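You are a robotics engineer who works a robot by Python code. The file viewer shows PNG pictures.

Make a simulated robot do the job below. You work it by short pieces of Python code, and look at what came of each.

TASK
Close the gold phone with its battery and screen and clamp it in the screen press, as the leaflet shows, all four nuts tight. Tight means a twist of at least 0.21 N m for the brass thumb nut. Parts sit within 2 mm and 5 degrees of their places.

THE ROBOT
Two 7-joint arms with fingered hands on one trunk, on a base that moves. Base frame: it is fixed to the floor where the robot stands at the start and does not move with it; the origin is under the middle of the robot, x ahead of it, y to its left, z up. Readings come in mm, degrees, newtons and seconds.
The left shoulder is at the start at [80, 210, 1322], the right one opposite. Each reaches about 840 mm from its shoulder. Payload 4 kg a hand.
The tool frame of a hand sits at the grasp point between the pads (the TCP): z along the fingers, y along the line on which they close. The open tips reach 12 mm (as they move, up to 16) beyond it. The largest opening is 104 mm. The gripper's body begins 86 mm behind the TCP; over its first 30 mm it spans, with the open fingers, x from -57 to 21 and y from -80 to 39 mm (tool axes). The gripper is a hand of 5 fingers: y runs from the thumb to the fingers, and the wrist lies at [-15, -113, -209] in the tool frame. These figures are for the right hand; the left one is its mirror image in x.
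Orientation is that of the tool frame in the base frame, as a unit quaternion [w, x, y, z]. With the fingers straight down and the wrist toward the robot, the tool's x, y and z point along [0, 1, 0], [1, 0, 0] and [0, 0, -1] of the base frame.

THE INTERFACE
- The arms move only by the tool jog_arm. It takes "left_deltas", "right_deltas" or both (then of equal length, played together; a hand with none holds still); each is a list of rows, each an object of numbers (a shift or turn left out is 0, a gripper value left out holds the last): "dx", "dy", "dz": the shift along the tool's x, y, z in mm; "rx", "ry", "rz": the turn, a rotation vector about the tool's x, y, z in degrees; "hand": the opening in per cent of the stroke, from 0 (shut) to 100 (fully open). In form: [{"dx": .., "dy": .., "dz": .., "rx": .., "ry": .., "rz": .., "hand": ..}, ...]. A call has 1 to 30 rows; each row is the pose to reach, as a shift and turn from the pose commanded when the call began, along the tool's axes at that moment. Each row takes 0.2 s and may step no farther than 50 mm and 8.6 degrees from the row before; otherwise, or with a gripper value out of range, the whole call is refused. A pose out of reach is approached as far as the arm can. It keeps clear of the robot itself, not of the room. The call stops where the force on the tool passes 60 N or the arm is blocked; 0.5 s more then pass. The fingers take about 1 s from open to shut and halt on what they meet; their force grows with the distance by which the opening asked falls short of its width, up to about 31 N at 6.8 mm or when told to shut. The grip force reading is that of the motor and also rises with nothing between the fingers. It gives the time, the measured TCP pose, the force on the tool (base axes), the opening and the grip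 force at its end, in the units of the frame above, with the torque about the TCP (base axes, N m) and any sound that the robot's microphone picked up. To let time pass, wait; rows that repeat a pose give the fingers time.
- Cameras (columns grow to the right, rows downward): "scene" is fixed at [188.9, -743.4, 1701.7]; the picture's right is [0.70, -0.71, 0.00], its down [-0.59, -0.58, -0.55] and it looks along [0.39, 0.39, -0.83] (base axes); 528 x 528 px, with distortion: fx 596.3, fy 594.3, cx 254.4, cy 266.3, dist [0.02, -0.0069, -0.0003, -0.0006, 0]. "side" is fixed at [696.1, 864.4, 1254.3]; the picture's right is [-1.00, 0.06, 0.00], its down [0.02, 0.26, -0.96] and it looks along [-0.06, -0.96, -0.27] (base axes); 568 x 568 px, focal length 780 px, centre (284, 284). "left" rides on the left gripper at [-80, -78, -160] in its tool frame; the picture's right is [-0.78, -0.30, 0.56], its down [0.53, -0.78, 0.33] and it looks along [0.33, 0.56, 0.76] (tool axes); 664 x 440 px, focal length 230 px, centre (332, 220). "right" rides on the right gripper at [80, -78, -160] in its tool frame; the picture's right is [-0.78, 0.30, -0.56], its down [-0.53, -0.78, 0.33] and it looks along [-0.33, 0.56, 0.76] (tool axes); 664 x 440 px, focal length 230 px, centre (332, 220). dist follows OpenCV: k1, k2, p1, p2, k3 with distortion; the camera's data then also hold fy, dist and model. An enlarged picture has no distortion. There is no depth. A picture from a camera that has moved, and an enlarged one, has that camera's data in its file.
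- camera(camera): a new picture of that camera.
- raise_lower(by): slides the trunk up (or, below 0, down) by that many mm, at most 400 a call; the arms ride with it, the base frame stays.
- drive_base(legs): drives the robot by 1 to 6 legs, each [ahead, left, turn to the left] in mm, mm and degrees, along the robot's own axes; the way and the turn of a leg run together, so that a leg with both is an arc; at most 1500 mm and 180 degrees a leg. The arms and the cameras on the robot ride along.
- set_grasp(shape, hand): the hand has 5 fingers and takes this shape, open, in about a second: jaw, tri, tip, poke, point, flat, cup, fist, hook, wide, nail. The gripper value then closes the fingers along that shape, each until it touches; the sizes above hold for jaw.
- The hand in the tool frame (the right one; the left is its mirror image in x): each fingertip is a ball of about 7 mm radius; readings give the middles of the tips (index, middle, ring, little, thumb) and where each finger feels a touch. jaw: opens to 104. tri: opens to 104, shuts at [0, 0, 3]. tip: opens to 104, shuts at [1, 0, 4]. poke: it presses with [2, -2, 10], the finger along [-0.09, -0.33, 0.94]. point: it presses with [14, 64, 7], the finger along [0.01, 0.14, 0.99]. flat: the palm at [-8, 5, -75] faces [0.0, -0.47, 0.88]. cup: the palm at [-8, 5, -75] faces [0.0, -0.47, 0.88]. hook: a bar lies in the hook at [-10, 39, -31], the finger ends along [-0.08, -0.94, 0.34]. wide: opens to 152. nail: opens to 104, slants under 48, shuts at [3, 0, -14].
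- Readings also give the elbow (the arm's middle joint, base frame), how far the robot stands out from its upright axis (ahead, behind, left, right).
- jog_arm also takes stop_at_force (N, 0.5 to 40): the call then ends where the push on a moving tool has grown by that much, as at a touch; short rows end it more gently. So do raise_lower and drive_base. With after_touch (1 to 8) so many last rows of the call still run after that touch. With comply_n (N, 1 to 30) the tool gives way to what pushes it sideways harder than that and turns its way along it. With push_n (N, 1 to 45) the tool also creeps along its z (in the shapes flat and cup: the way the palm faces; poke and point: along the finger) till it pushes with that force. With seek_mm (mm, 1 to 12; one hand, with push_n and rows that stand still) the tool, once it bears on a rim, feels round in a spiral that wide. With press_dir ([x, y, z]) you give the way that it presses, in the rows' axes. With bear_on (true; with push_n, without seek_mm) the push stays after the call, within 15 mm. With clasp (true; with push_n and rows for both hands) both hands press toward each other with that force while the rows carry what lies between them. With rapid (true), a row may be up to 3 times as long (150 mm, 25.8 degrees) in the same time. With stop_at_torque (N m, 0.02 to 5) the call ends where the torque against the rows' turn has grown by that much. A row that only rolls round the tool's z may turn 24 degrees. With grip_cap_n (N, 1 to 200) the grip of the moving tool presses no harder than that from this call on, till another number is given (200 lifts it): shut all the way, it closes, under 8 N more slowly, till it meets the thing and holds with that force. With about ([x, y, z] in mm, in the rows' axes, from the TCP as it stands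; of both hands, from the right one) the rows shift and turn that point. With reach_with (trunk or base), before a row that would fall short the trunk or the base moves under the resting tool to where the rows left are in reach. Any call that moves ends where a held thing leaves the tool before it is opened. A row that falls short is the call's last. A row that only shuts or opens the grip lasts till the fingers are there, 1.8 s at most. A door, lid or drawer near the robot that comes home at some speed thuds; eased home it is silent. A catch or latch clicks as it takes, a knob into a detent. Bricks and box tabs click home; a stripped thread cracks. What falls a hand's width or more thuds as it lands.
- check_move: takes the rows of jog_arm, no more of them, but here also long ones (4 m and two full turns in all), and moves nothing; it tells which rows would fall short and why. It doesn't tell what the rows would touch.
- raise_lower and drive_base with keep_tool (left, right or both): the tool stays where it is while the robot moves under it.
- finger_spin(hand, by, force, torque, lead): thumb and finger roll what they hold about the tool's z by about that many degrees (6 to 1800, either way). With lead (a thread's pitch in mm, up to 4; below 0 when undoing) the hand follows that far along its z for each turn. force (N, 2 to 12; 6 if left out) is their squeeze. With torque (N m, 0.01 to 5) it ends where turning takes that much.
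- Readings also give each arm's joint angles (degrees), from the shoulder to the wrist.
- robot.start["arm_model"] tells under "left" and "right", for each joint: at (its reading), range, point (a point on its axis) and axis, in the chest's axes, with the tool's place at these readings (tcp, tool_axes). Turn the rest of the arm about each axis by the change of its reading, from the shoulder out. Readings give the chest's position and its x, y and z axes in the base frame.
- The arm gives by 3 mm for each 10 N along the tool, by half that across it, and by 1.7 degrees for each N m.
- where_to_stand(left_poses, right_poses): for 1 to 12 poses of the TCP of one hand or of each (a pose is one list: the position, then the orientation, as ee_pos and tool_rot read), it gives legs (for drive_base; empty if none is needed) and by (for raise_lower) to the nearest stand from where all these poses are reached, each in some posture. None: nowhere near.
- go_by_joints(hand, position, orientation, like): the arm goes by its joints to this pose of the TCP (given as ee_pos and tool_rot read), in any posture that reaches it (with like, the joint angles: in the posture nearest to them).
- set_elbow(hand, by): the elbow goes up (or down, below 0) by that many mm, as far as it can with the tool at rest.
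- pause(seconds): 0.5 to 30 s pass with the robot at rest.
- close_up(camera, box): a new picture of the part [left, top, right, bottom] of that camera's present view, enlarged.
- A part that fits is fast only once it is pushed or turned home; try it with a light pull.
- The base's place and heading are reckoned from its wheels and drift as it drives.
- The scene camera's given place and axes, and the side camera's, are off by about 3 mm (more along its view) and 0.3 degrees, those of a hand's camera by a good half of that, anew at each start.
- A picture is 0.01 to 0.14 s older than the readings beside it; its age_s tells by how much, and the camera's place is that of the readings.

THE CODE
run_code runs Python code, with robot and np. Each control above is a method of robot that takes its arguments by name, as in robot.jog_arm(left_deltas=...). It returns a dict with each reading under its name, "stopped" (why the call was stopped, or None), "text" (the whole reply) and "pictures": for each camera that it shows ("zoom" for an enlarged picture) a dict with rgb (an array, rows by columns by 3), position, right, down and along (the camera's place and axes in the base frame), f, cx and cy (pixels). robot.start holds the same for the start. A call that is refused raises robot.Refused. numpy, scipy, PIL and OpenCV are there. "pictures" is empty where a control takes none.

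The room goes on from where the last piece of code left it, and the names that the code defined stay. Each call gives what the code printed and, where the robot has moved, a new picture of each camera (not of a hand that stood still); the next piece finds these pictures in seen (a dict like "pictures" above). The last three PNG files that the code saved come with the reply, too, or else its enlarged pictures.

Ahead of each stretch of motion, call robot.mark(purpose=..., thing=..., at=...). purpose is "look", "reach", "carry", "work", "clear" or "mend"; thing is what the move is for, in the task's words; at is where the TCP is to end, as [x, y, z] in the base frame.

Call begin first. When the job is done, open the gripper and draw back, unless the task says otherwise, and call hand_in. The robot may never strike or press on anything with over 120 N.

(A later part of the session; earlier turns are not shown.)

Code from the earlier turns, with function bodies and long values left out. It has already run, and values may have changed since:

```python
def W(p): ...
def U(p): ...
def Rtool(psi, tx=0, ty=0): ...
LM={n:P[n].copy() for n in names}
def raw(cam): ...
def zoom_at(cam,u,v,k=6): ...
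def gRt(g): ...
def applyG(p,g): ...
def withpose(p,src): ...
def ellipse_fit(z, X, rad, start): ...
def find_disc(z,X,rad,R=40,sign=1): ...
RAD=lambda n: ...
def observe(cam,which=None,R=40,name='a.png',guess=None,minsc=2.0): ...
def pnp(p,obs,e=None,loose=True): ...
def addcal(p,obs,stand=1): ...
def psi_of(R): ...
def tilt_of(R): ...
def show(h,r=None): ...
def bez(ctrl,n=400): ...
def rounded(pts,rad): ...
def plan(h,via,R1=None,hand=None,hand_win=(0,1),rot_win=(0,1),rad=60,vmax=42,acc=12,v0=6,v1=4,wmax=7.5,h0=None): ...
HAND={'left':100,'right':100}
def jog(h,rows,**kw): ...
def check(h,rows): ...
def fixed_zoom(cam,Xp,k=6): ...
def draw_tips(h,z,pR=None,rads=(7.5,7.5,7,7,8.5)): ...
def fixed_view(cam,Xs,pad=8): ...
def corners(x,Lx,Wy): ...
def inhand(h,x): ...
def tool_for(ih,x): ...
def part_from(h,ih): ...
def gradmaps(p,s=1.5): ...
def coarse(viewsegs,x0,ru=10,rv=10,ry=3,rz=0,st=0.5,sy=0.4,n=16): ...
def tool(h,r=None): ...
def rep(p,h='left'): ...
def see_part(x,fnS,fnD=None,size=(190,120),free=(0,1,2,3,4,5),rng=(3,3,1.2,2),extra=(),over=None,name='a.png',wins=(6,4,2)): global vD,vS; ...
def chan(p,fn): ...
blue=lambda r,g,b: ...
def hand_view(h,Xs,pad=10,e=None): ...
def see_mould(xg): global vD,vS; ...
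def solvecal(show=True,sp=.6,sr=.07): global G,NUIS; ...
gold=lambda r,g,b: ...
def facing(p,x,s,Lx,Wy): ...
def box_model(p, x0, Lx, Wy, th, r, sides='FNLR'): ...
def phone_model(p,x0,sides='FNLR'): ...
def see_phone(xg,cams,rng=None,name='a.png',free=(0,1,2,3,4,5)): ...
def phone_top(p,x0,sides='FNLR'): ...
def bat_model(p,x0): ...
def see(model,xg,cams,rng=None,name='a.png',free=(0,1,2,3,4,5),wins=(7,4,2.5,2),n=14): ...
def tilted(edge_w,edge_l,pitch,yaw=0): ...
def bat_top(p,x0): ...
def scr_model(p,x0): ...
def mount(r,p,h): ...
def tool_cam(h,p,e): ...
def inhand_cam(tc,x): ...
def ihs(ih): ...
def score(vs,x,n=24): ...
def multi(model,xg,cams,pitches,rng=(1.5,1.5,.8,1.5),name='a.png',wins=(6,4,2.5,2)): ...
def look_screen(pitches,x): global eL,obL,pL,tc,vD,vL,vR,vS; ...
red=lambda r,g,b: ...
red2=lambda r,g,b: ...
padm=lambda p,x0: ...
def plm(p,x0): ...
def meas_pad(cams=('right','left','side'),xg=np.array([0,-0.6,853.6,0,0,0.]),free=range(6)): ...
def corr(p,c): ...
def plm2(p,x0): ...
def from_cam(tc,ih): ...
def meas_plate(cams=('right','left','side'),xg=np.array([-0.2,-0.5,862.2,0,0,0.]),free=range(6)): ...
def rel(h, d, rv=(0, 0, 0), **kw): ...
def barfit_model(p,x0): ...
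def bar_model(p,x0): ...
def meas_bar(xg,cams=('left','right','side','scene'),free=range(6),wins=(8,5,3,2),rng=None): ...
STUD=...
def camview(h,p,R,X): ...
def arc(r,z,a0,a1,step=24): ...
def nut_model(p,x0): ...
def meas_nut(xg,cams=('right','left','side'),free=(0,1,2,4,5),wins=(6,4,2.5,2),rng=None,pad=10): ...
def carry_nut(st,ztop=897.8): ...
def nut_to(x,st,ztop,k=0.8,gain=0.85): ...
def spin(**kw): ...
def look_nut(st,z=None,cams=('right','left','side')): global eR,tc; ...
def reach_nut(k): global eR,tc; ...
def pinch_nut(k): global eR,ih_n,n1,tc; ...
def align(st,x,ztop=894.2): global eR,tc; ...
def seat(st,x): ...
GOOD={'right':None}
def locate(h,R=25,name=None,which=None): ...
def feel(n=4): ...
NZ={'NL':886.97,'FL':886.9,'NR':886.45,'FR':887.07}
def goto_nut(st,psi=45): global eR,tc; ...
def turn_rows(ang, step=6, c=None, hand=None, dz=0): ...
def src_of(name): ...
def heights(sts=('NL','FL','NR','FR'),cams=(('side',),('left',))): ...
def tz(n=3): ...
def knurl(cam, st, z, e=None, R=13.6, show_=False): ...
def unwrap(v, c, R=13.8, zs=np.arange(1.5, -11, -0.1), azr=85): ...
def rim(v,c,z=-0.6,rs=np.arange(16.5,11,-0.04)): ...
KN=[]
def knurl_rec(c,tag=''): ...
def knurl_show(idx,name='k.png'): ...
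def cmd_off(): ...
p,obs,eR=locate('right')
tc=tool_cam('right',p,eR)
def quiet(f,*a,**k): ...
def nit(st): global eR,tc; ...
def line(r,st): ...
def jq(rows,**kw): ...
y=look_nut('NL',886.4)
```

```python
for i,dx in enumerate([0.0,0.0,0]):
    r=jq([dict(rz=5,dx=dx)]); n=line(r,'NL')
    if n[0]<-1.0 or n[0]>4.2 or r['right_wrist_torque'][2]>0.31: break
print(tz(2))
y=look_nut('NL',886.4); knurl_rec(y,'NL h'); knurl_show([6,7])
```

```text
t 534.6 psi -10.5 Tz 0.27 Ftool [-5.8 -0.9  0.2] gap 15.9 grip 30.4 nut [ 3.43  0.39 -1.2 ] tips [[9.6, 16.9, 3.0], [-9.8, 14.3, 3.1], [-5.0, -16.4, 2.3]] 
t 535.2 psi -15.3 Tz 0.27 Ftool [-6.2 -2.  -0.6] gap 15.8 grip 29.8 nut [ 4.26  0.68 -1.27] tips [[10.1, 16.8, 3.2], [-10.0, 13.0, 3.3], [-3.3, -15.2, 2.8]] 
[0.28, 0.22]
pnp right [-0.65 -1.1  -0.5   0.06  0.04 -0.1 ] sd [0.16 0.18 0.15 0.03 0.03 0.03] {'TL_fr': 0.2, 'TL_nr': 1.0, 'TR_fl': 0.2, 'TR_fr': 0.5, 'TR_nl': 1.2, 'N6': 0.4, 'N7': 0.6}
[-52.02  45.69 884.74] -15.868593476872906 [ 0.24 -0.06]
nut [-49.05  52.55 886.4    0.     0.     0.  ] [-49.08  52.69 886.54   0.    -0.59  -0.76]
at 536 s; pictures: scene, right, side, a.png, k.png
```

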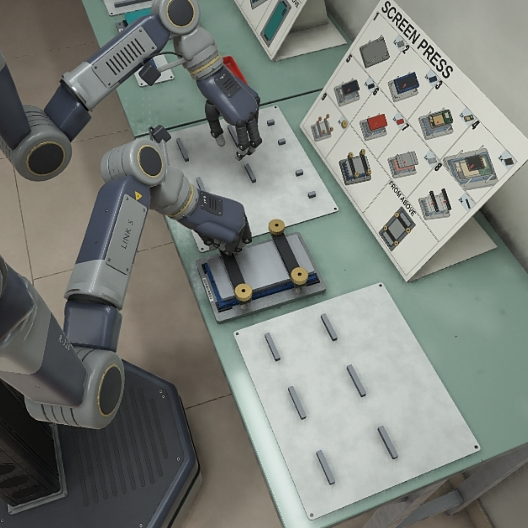

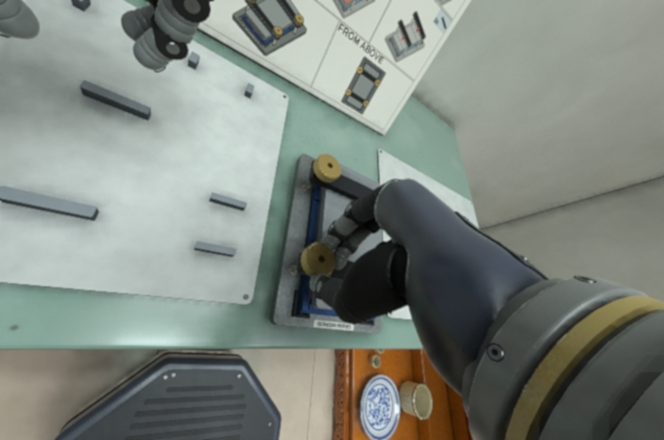

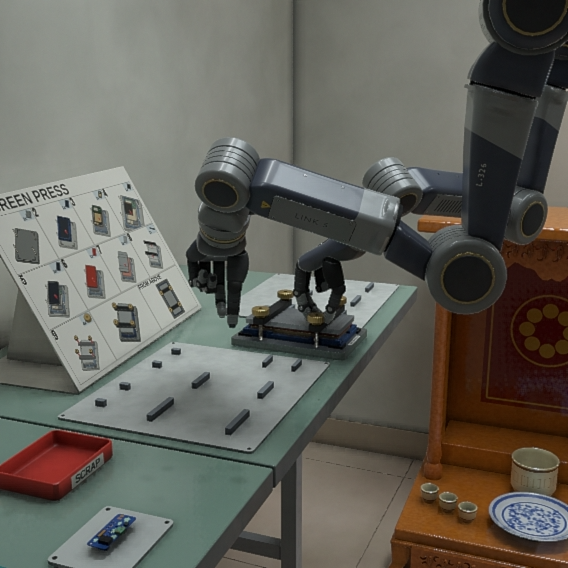

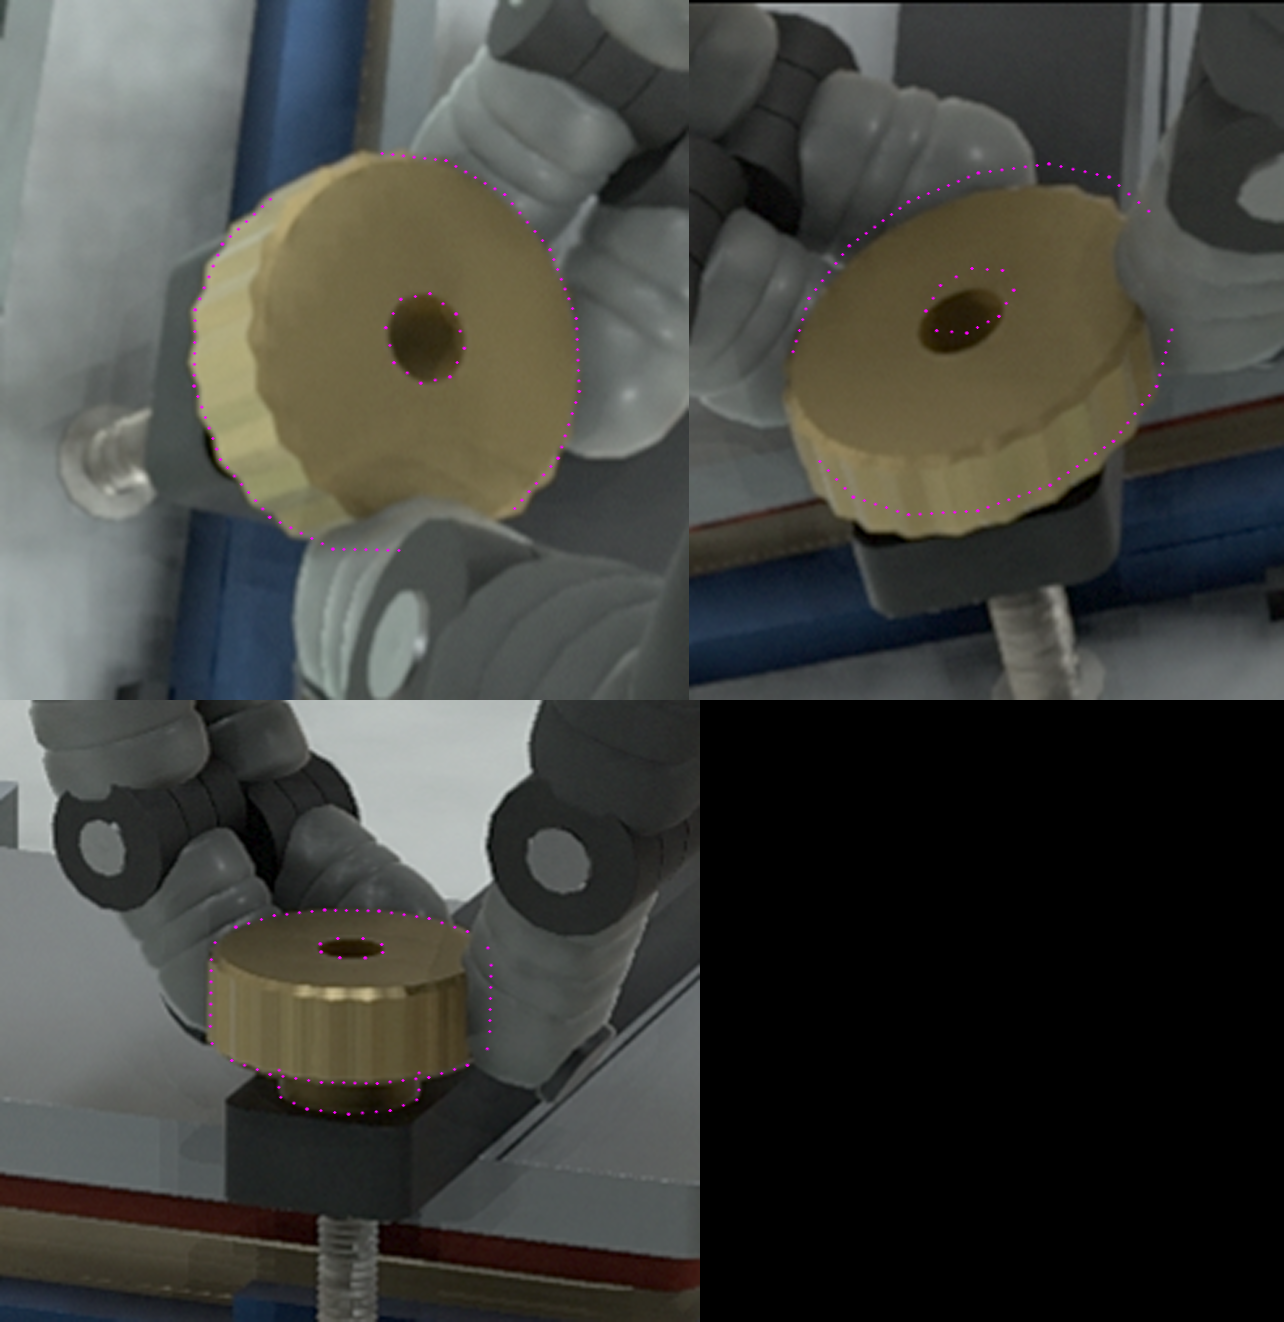

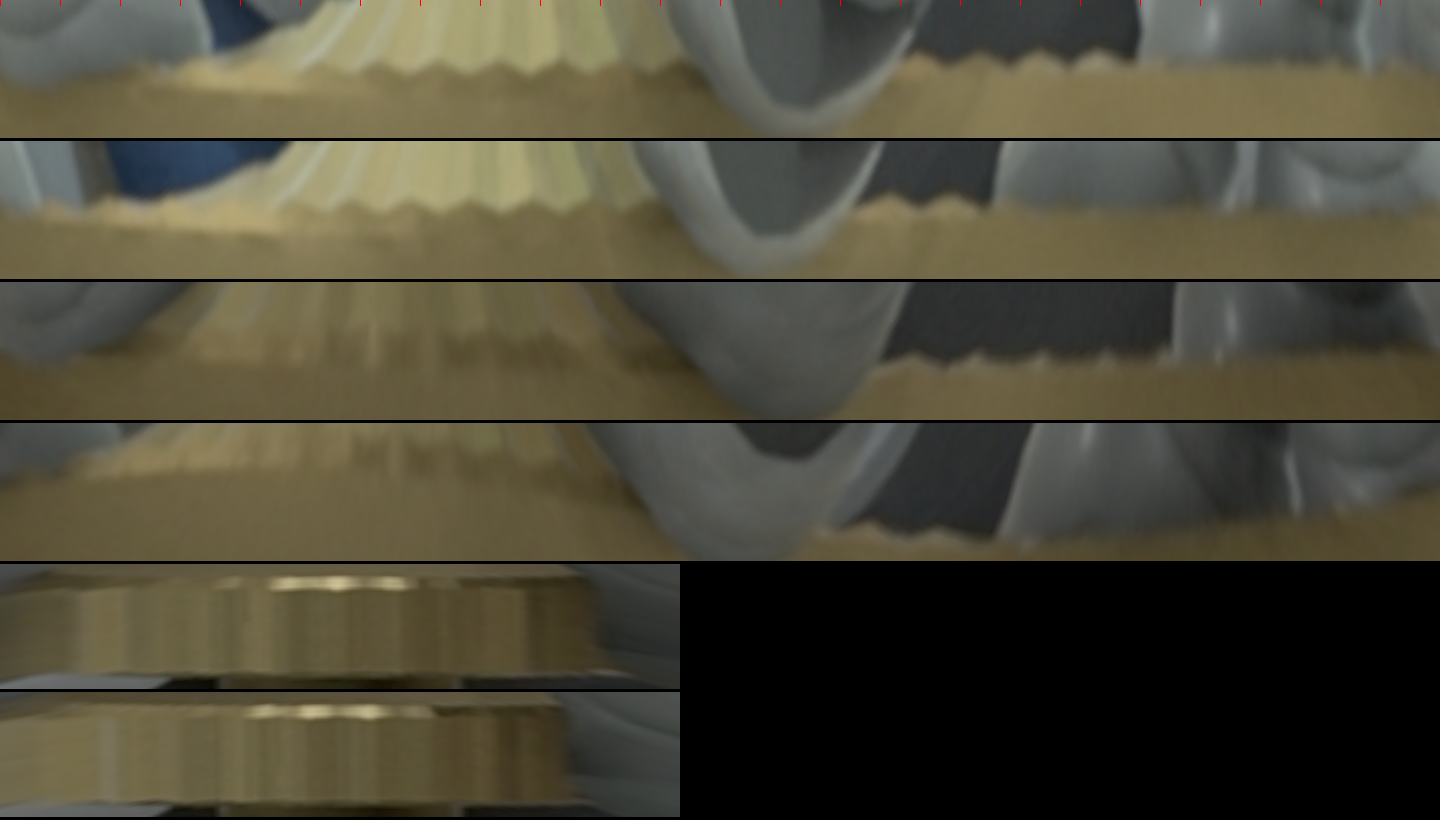

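```python
robot.mark(purpose='clear',thing='brass thumb nut',at=rep(np.r_[STUD['NL'],885.4],'right'))
r=jq([dict(hand=39)]); n=line(r,'NL')
p,obs,eL=locate('left')
y=look_nut('NL',886.4); knurl_rec(y,'NL i'); knurl_show([7,8])
```

```text
t 538.1 psi -15.9 Tz 0.02 Ftool [ 0.1 -0.1 -0.5] gap 41.6 grip 0.1 nut [ 5.28  1.14 -2.16] tips [[9.9, 27.2, 3.9], [-8.2, 26.9, 4.8], [-0.3, -28.4, 3.6]] 
pnp left [ 1.14  0.58 -0.09  0.01 -0.   -0.01] sd [0.25 0.13 0.08 0.02 0.04 0.02] {'TL_fl': 0.1, 'TL_nr': 0.4, 'TR_fl': 0.1, 'TR_fr': 0.1, 'N5': 0.2, 'N6': 0.4, 'N7': 0.3}
pnp right [-0.71  0.23 -0.17  0.07  0.12  0.03] sd [0.11 0.18 0.17 0.04 0.02 0.03] {'TL_fr': 0.1, 'TL_nr': 0.5, 'TR_fl': 0.2, 'TR_fr': 0.2, 'N6': 0.5, 'N7': 0.2}
[-51.57  47.78 884.24] -15.849493165850749 [ 0.22 -0.08]
nut [-49.05  52.55 886.4    0.     0.     0.  ] [-49.08  52.6  886.42   0.    -0.62  -0.21]
at 538 s; pictures: scene, right, side, a.png, k.png
```

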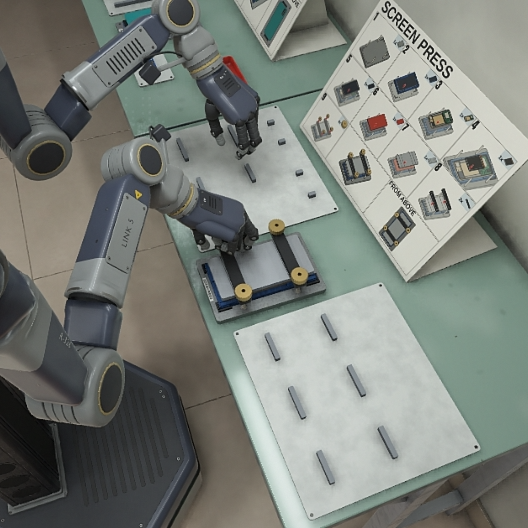

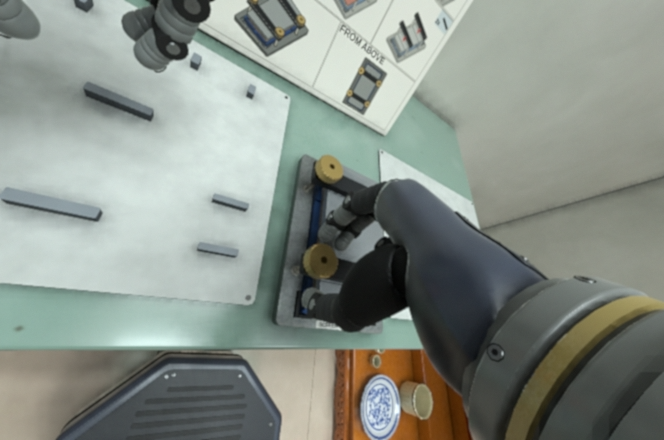

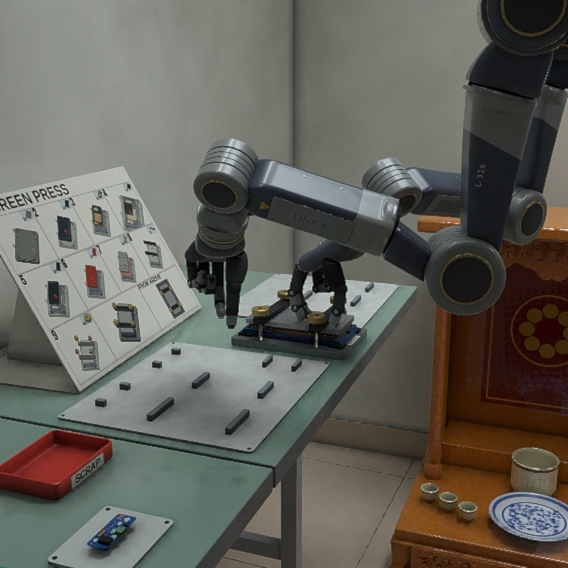

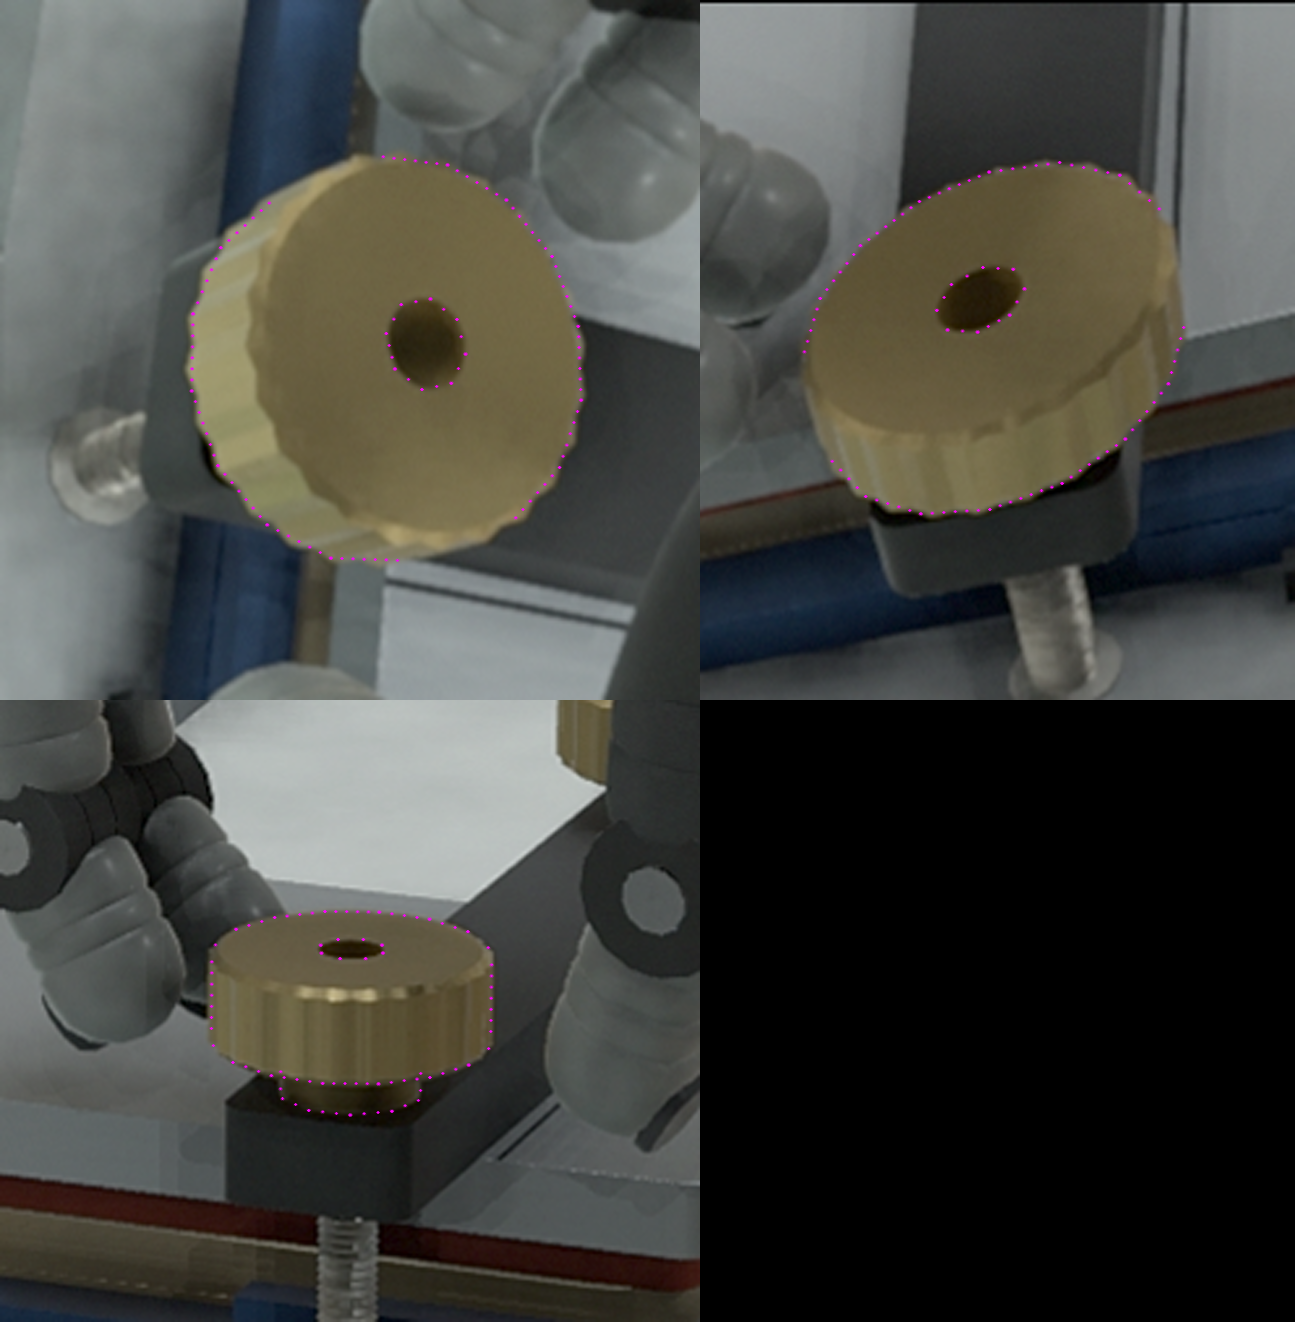

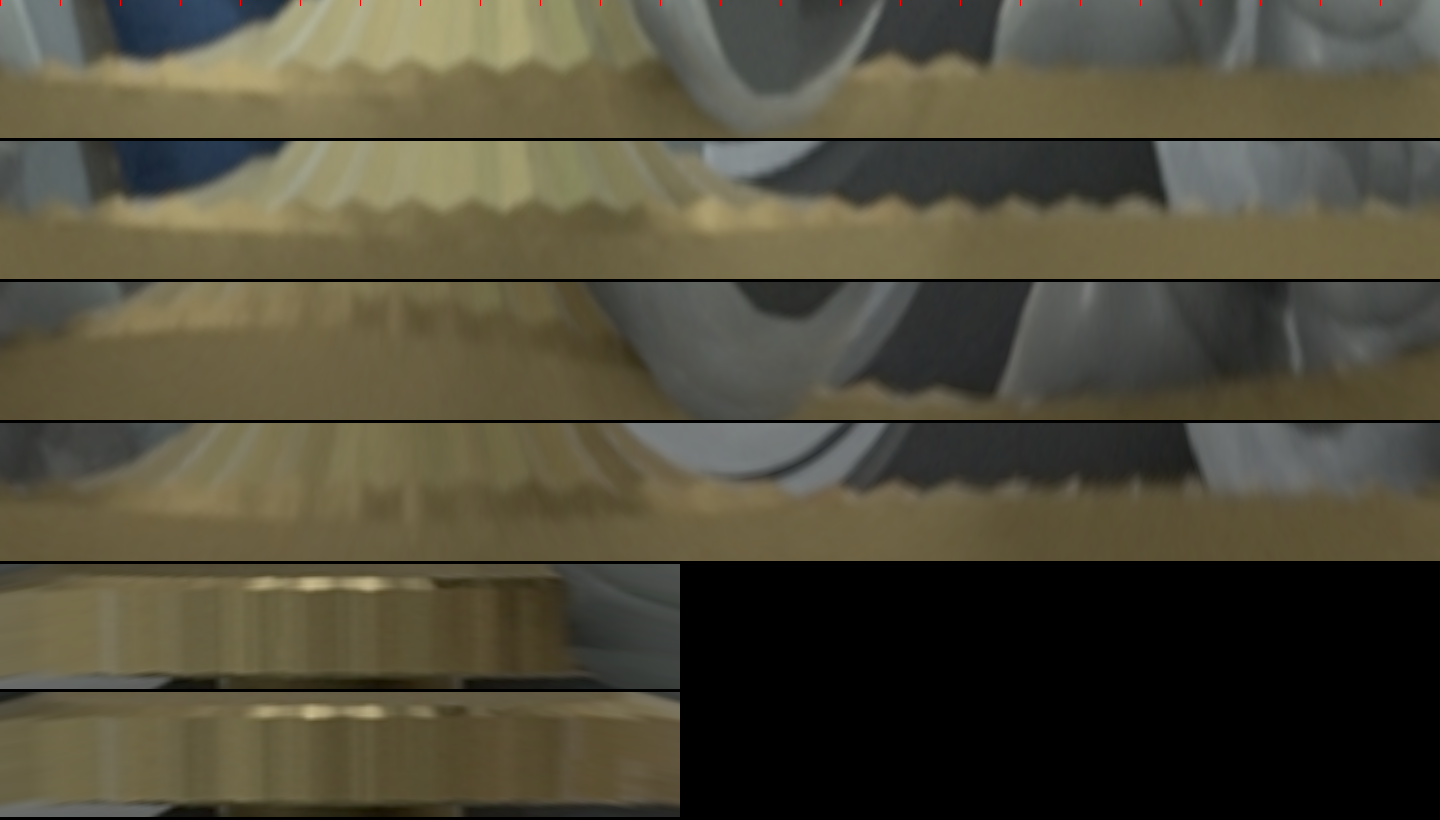

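```python
print(cmd_off(), tool('right')[0], tc[0])
```

```text
[ 2.45  0.21 -1.52] [-50.1   48.28 884.41] [-51.57  47.78 884.24]
at 538 s; pictures: scene, side
```

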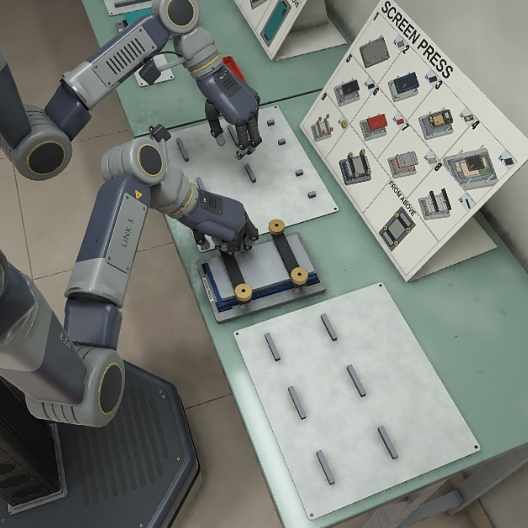

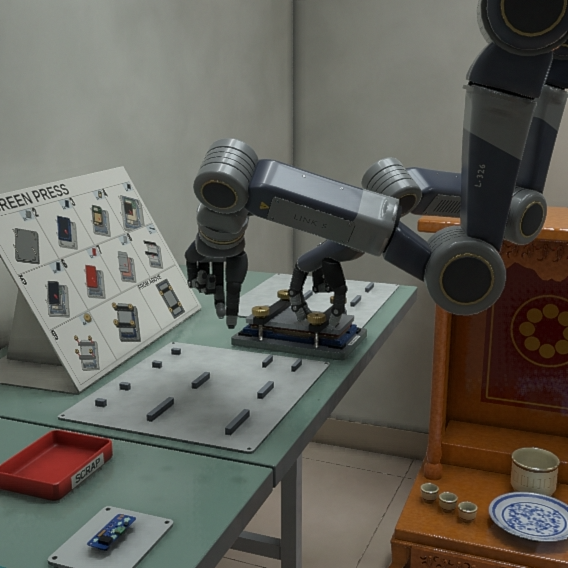

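```python
NIT=np.array([0.9,1.0,0])
def goto2(st,psi=50,off=np.zeros(3),dzn=-0.2):
    global eR,tc,eL
    Rg=Rtool(psi,-0.3,0)
    pg=np.r_[(np.r_[STUD[st],0]-Rg@NIT)[:2],NZ[st]+dzn]
    robot.mark(purpose='reach',thing='brass thumb nut',at=rep(pg,'right'))
    q0,R0=tool('right'); co=R0@cmd_off()
    via=[np.r_[q0[:2],911]-np.r_[0,0,co[2]],np.r_[pg[:2]+off[:2],911]-co,pg+off-co]
    HAND['right']=39
    rows=plan('right',via,Rg,hand=None,rot_win=(0.08,0.88),rad=22,vmax=30,acc=8,v0=5,v1=3,wmax=8); print(len(rows),'rows')
    print(robot.check_move(right_deltas=rows)['text'].split('\n')[0])
    r=jq(rows); GOOD['right']=None
    p,obs,eL=quiet(locate,'left')
    line(r,st); print('cmd',cmd_off().round(2),'reading-cam',(tool('right')[0]-tc[0]).round(2))
    y=meas_nut(np.r_[STUD[st],NZ[st],0,0,0],free=(0,1,2),rng=(0.5,0.5,0,0.5)); knurl_rec(y,st+' start'); return y
y=goto2('FR')
print(robot.check_move(right_deltas=[dict(rz=8*i) for i in range(1,11)])['text'].split('\n')[0])
```

```text
12 rows
every row is in reach
t 541.0 psi 49.8 Tz -0.01 Ftool [ 0.4 -0.3  0.7] gap 41.2 grip 0.0 nut [ 0.44  1.76 -1.19] tips [[9.9, 27.2, 3.9], [-9.9, 27.8, 3.6], [-0.3, -28.4, 3.6]] 
cmd [-0.14  0.94 -1.54] reading-cam [-0.   -0.22 -0.86]
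nut [ 47.74 -52.88 886.28   0.     0.     0.  ] [ 47.64 -52.83 886.34   0.     0.     0.  ]
every row is in reach
at 541 s; pictures: scene, right, side, a.png
```

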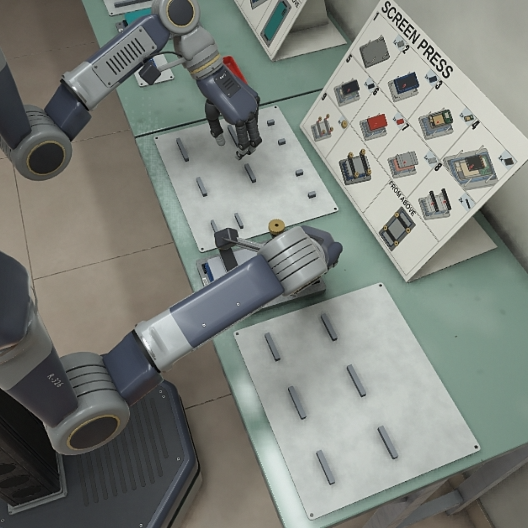

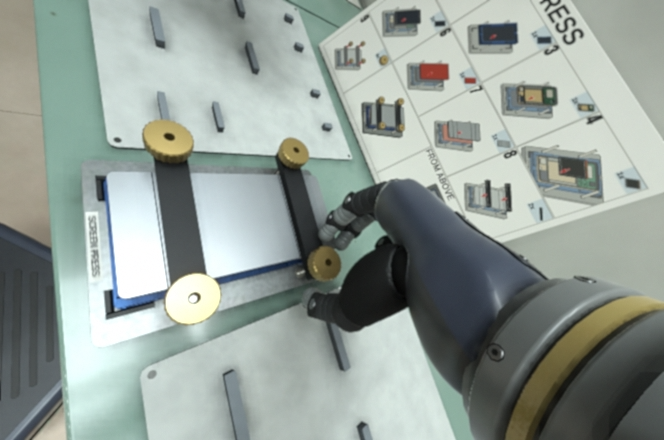

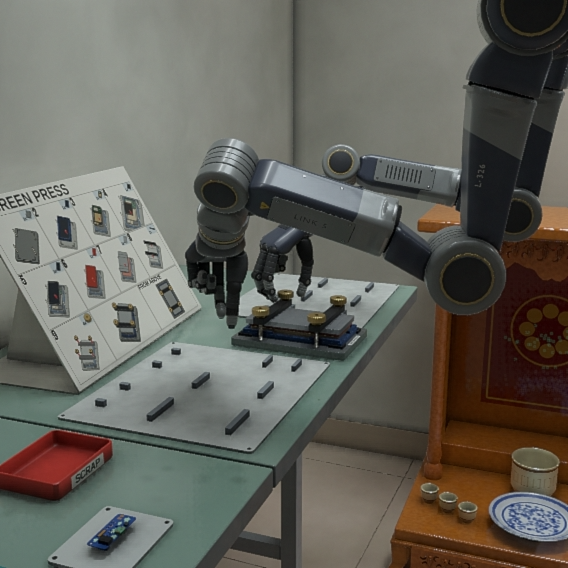

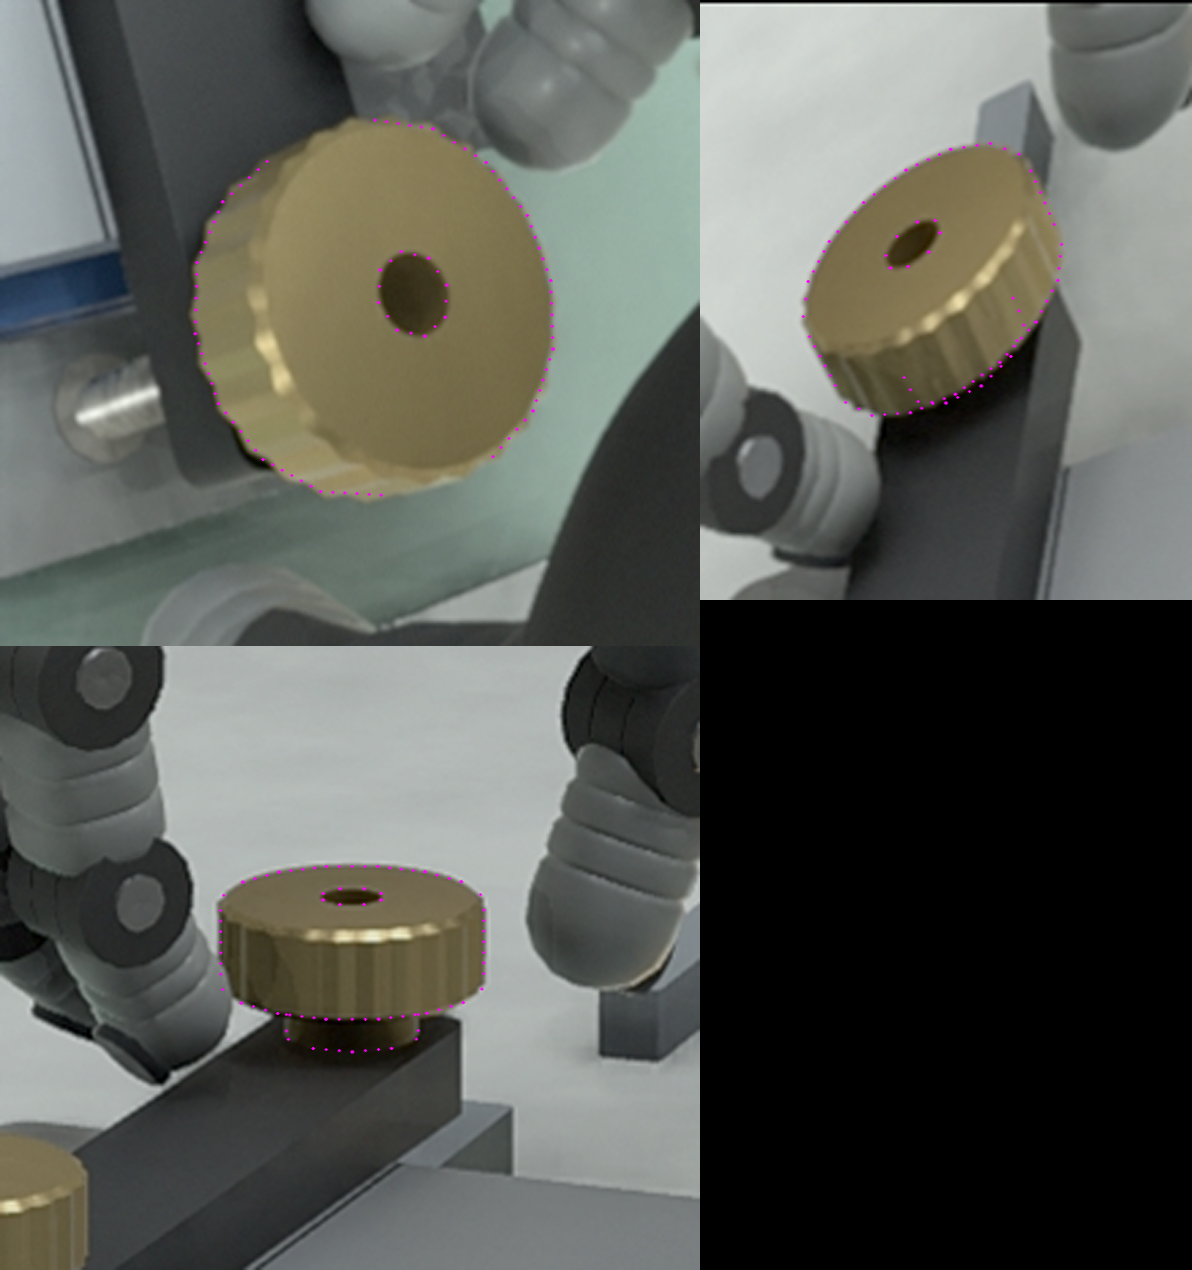

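```python
def stroke(st,first=(0,0,0),psimin=-28,goal=0.27,a0=16):
    robot.mark(purpose='work',thing='brass thumb nut',at=rep(np.r_[STUD[st],NZ[st]-1],'right'))
    f=dict(dx=first[0],dy=first[1],dz=first[2],hand=9)
    r=jq([f,f],grip_cap_n=200); n=line(r,st); Ts=[]; why=''
    while True:
        psi=psi_of(tool('right')[1]); t1=Ts[-1] if Ts else 0
        a=a0 if not Ts else (12 if t1<0.16 else 8 if t1<0.22 else 5)
        if psi-a<psimin: why='range'; break
        cx=float(np.clip(0.6*(n[0]-1.5),-1,1.3)); cy=float(np.clip(0.4*(n[1]-1.0),-0.5,0.5))
        k=int(np.ceil(a/6.01)); rows=[dict(rz=a*i/k,dx=cx*i/k,dy=cy*i/k) for i in range(1,k+1)]
        r=jq(rows,about=[1.2,1.0,0]); n=line(r,st); Ts.append(r['right_wrist_torque'][2])
        if r['stopped']: why='stopped'; break
        if len(Ts)>=3 and (np.mean(Ts[-3:])>=goal-0.005 or np.mean(Ts[-2:])>=goal+0.025) or Ts[-1]>0.38: why='torque'; break
        if n[0]<-1.2 or n[0]>4.2: why='drift'; break
    r=jq([dict(hand=39)]); line(r,st); print('end:',why,Ts)
    y=meas_nut(np.r_[STUD[st],NZ[st],0,0,0],cams=('right','left','side'),free=(0,1,2),rng=(0.5,0.5,0,0.5)); knurl_rec(y,st+' end'); knurl_show([len(KN)-2,len(KN)-1])
    return why,Ts
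res=stroke('FR',first=(-0.4,0,0.3))
```

```text
t 543.0 psi 49.7 Tz -0.04 Ftool [-1.4 -3.8  0.9] gap 18.0 grip 30.7 nut [ 1.11  1.82 -1.33] tips [[10.7, 16.6, 4.5], [-9.1, 16.0, 2.6], [1.4, -17.2, 2.4]] 
t 544.1 psi 33.8 Tz 0.15 Ftool [ 1.2 -4.  -0.1] gap 17.0 grip 31.6 nut [-0.84  1.4  -1.05] tips [[9.6, 15.3, 3.2], [-7.6, 17.2, 3.6], [-4.8, -17.1, 2.1]] 
t 545.2 psi 22.2 Tz 0.17 Ftool [-0.6 -3.3 -0.2] gap 16.5 grip 30.6 nut [ 1.03  1.44 -0.98] tips [[9.0, 16.7, 3.1], [-11.5, 13.9, 2.8], [-2.0, -17.0, 1.7]] 
t 546.0 psi 14.2 Tz 0.17 Ftool [-3.  -2.8  0.2] gap 16.3 grip 30.6 nut [ 2.79  0.96 -0.76] tips [[11.2, 16.4, 4.1], [-9.8, 13.7, 2.8], [-2.0, -17.0, 1.7]] 
t 546.8 psi 6.0 Tz 0.20 Ftool [-5.  -1.4  0.6] gap 16.4 grip 30.6 nut [ 2.91  0.57 -0.83] tips [[6.8, 17.0, 4.4], [-8.8, 13.5, 2.7], [-2.0, -17.0, 1.7]] 
t 547.5 psi -1.8 Tz 0.23 Ftool [-5.2 -2.5 -0.2] gap 16.3 grip 30.7 nut [ 2.62  0.65 -0.86] tips [[6.8, 17.0, 4.4], [-9.9, 14.1, 2.5], [-2.0, -17.0, 1.7]] 
t 548.3 psi -7.1 Tz 0.21 Ftool [-7.  -1.9 -0.8] gap 16.8 grip 30.8 nut [ 2.05  0.91 -0.9 ] tips [[6.8, 17.0, 4.4], [-11.4, 12.5, 3.6], [-2.0, -17.0, 1.7]] 
t 549.0 psi -15.1 Tz 0.23 Ftool [-8.5 -0.5  0.2] gap 16.8 grip 31.1 nut [ 2.01  0.96 -0.77] tips [[6.8, 17.0, 4.4], [-11.7, 13.6, 3.0], [-2.8, -17.2, 1.6]] 
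t 549.5 psi -20.0 Tz 0.29 Ftool [-8.   0.9  0. ] gap 16.8 grip 31.4 nut [ 2.12  0.9  -0.87] tips [[6.8, 17.0, 4.4], [-9.8, 14.5, 2.8], [-2.8, -17.2, 1.6]] 
t 550.2 psi -24.9 Tz 0.29 Ftool [-9.3 -0.2  0.3] gap 16.8 grip 30.9 nut [ 1.89  0.96 -0.92] tips [[6.8, 17.0, 4.4], [-9.8, 14.5, 2.8], [-2.8, -17.2, 1.6]] 
t 552.6 psi -24.7 Tz 0.00 Ftool [-0.8 -0.3  0.3] gap 42.0 grip 0.0 nut [ 2.29  1.1  -0.95] tips [[8.9, 26.9, 4.2], [-8.8, 27.4, 3.0], [-0.2, -28.4, 2.3]] 
end: torque [0.15, 0.17, 0.17, 0.2, 0.23, 0.21, 0.23, 0.29, 0.29]
nut [ 47.74 -52.88 886.28   0.     0.     0.  ] [ 47.66 -52.84 886.27   0.     0.     0.  ]
at 553 s; pictures: scene, right, side, a.png, k.png
```

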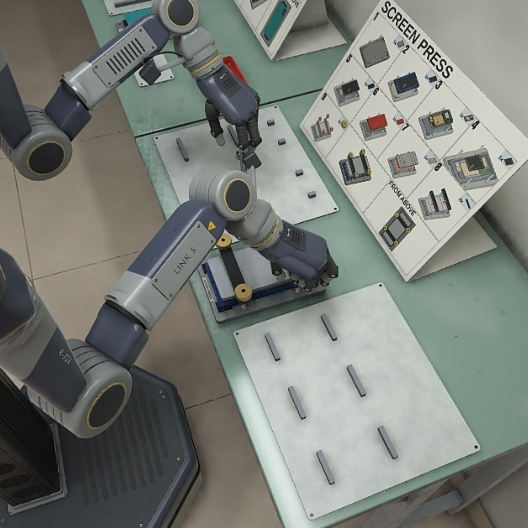

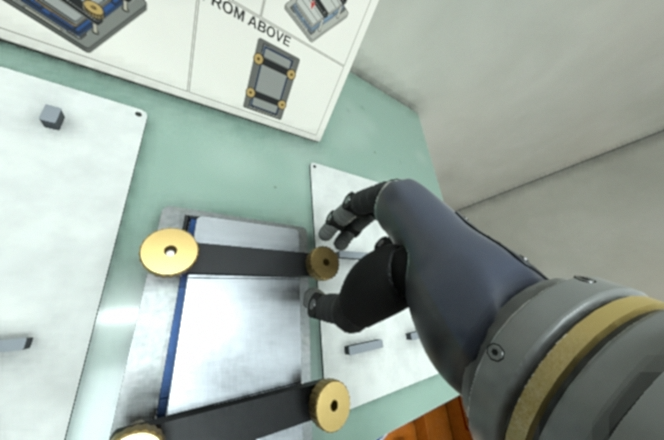

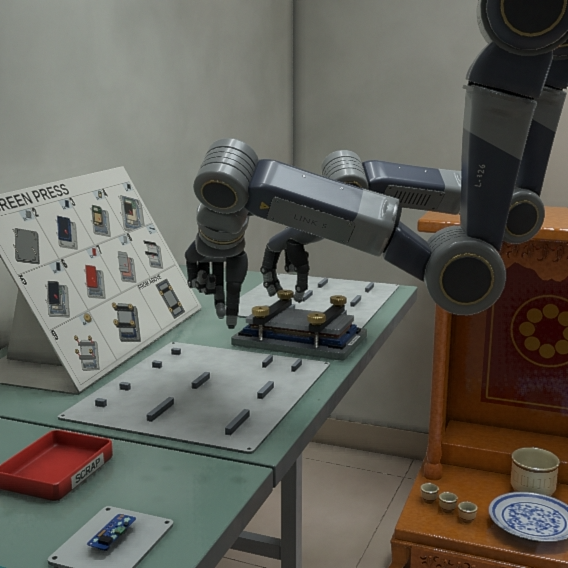

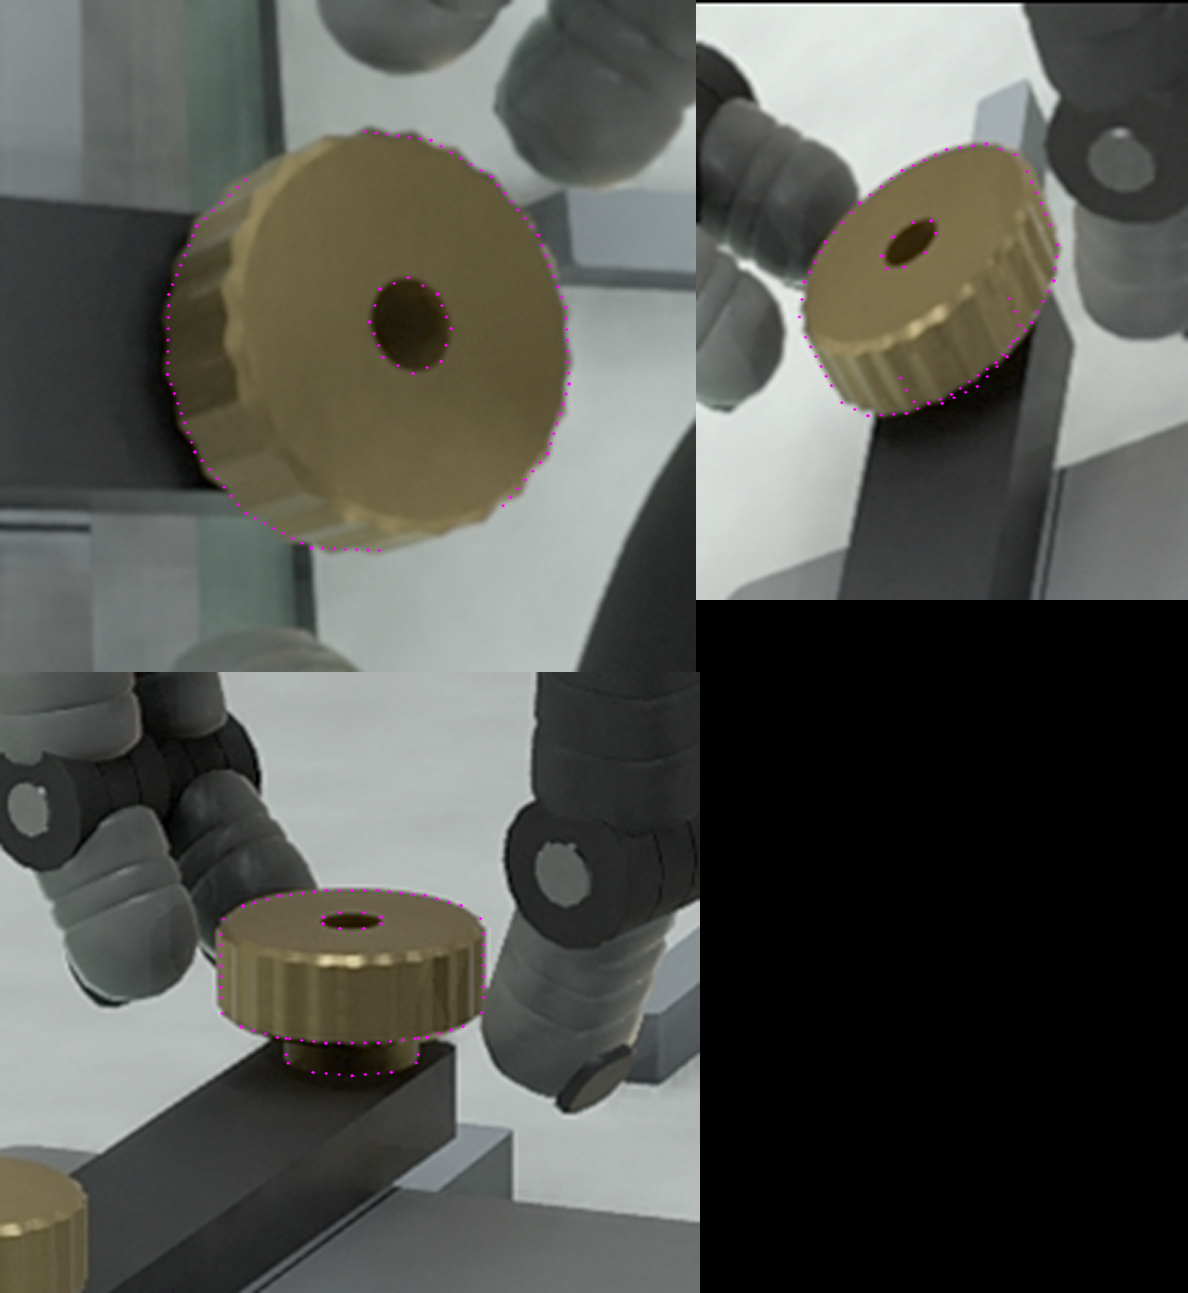

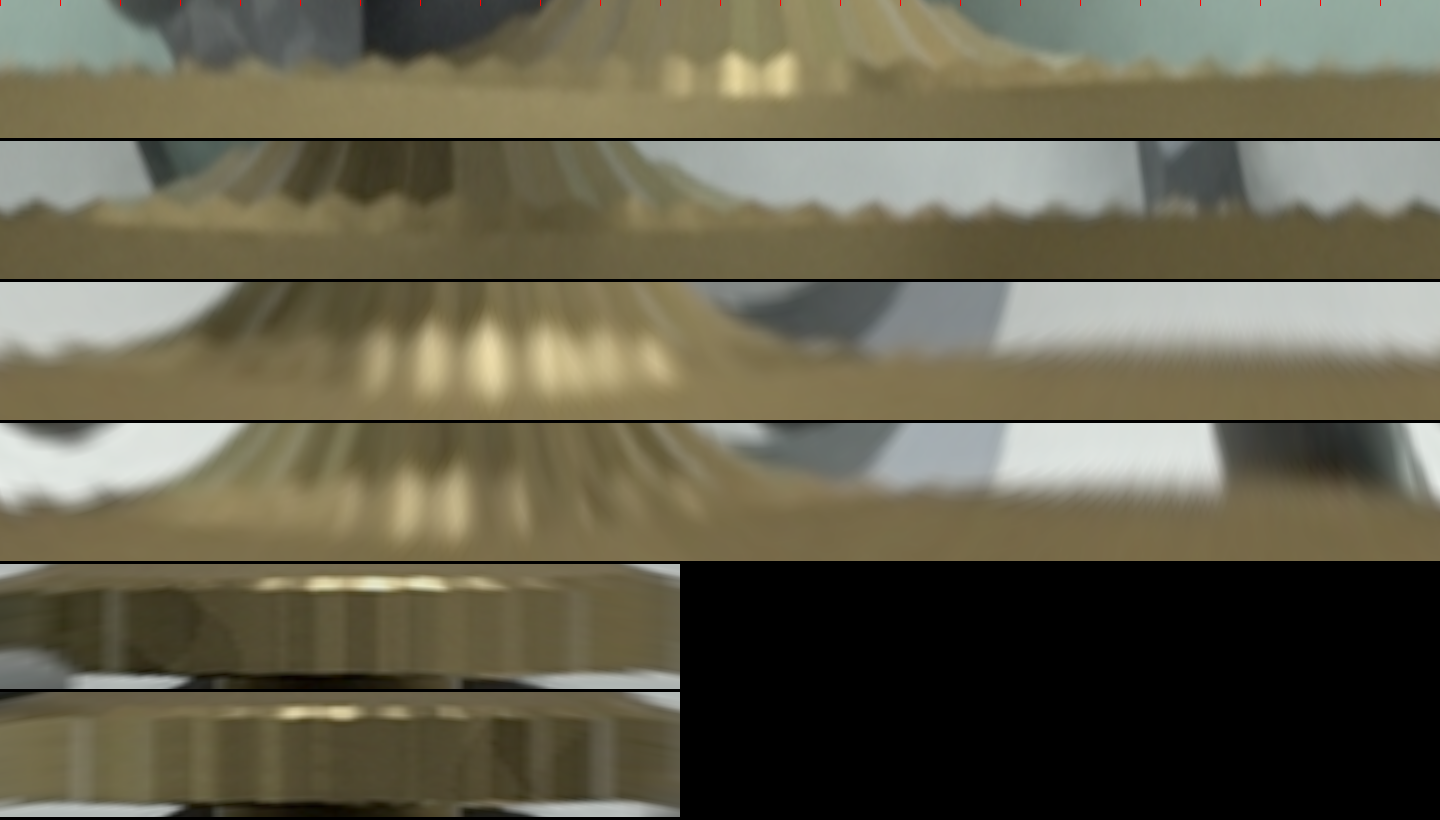

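```python
NZ['FR']=886.24; LM['N5']=W(np.r_[47.68,-52.85,886.24]); STUD['FR']=np.array([47.68,-52.85])
def goto2(st,psi=50,off=np.zeros(3),dzn=-0.2,left=None):
    global eR,tc,eL
    Rg=Rtool(psi,-0.3,0)
    pg=np.r_[(np.r_[STUD[st],0]-Rg@NIT)[:2],NZ[st]+dzn]
    robot.mark(purpose='reach',thing='brass thumb nut',at=rep(pg,'right'))
    q0,R0=tool('right'); co=R0@cmd_off()
    via=[np.r_[q0[:2],911]-np.r_[0,0,co[2]],np.r_[pg[:2]+off[:2],911]-co,pg+off-co]
    HAND['right']=39
    rows=plan('right',via,Rg,hand=None,rot_win=(0.08,0.88),rad=22,vmax=30,acc=8,v0=5,v1=3,wmax=8); print(len(rows),'rows')
    kw={}
    if left is not None:
        k=len(rows); ss=[(lambda x:x*x*(3-2*x))(min(1,i/(k-1))) for i in range(1,k+1)]
        kw['left_deltas']=[rel('left',np.array(left)*s_) for s_ in ss]
    ck=robot.check_move(right_deltas=rows,**kw)['text']; print(ck.split('\n')[0])
    assert 'every row is in reach' in ck
    r=jq(rows,**kw); GOOD['right']=None
    try: p,obs,eL=quiet(locate,'left')
    except Exception as e: print('left',e)
    line(r,st); print('cmd',cmd_off().round(2),'reading-cam',(tool('right')[0]-tc[0]).round(2))
    y=meas_nut(np.r_[STUD[st],NZ[st],0,0,0],free=(0,1,2),rng=(0.5,0.5,0,0.5)); knurl_rec(y,st+' start'); return y
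print(tool('left')[0])
y=goto2('FL',psi=50,dzn=0.0,left=(-15,65,25))
print(tool('left')[0])
print(robot.check_move(right_deltas=[dict(rz=8*i) for i in range(1,11)])['text'].split('\n')[0])
```

```text
[ 21.7  218.33 928.41]
13 rows
every row is in reach
t 555.6 psi 49.7 Tz 0.01 Ftool [-0.   0.3  0. ] gap 42.0 grip 0.2 nut [0.87 0.55 1.33] tips [[8.9, 26.9, 4.2], [-8.8, 27.4, 3.0], [-0.2, -28.4, 2.3]] 
cmd [ 0.17 -0.48  1.12] reading-cam [1.12 0.06 0.69]
nut [ 46.97  53.18 886.5    0.     0.     0.  ] [ 46.86  53.2  886.56   0.     0.     0.  ]
[  5.87 283.23 952.81]
every row is in reach
at 556 s; pictures: scene, right, left, side, a.png
```

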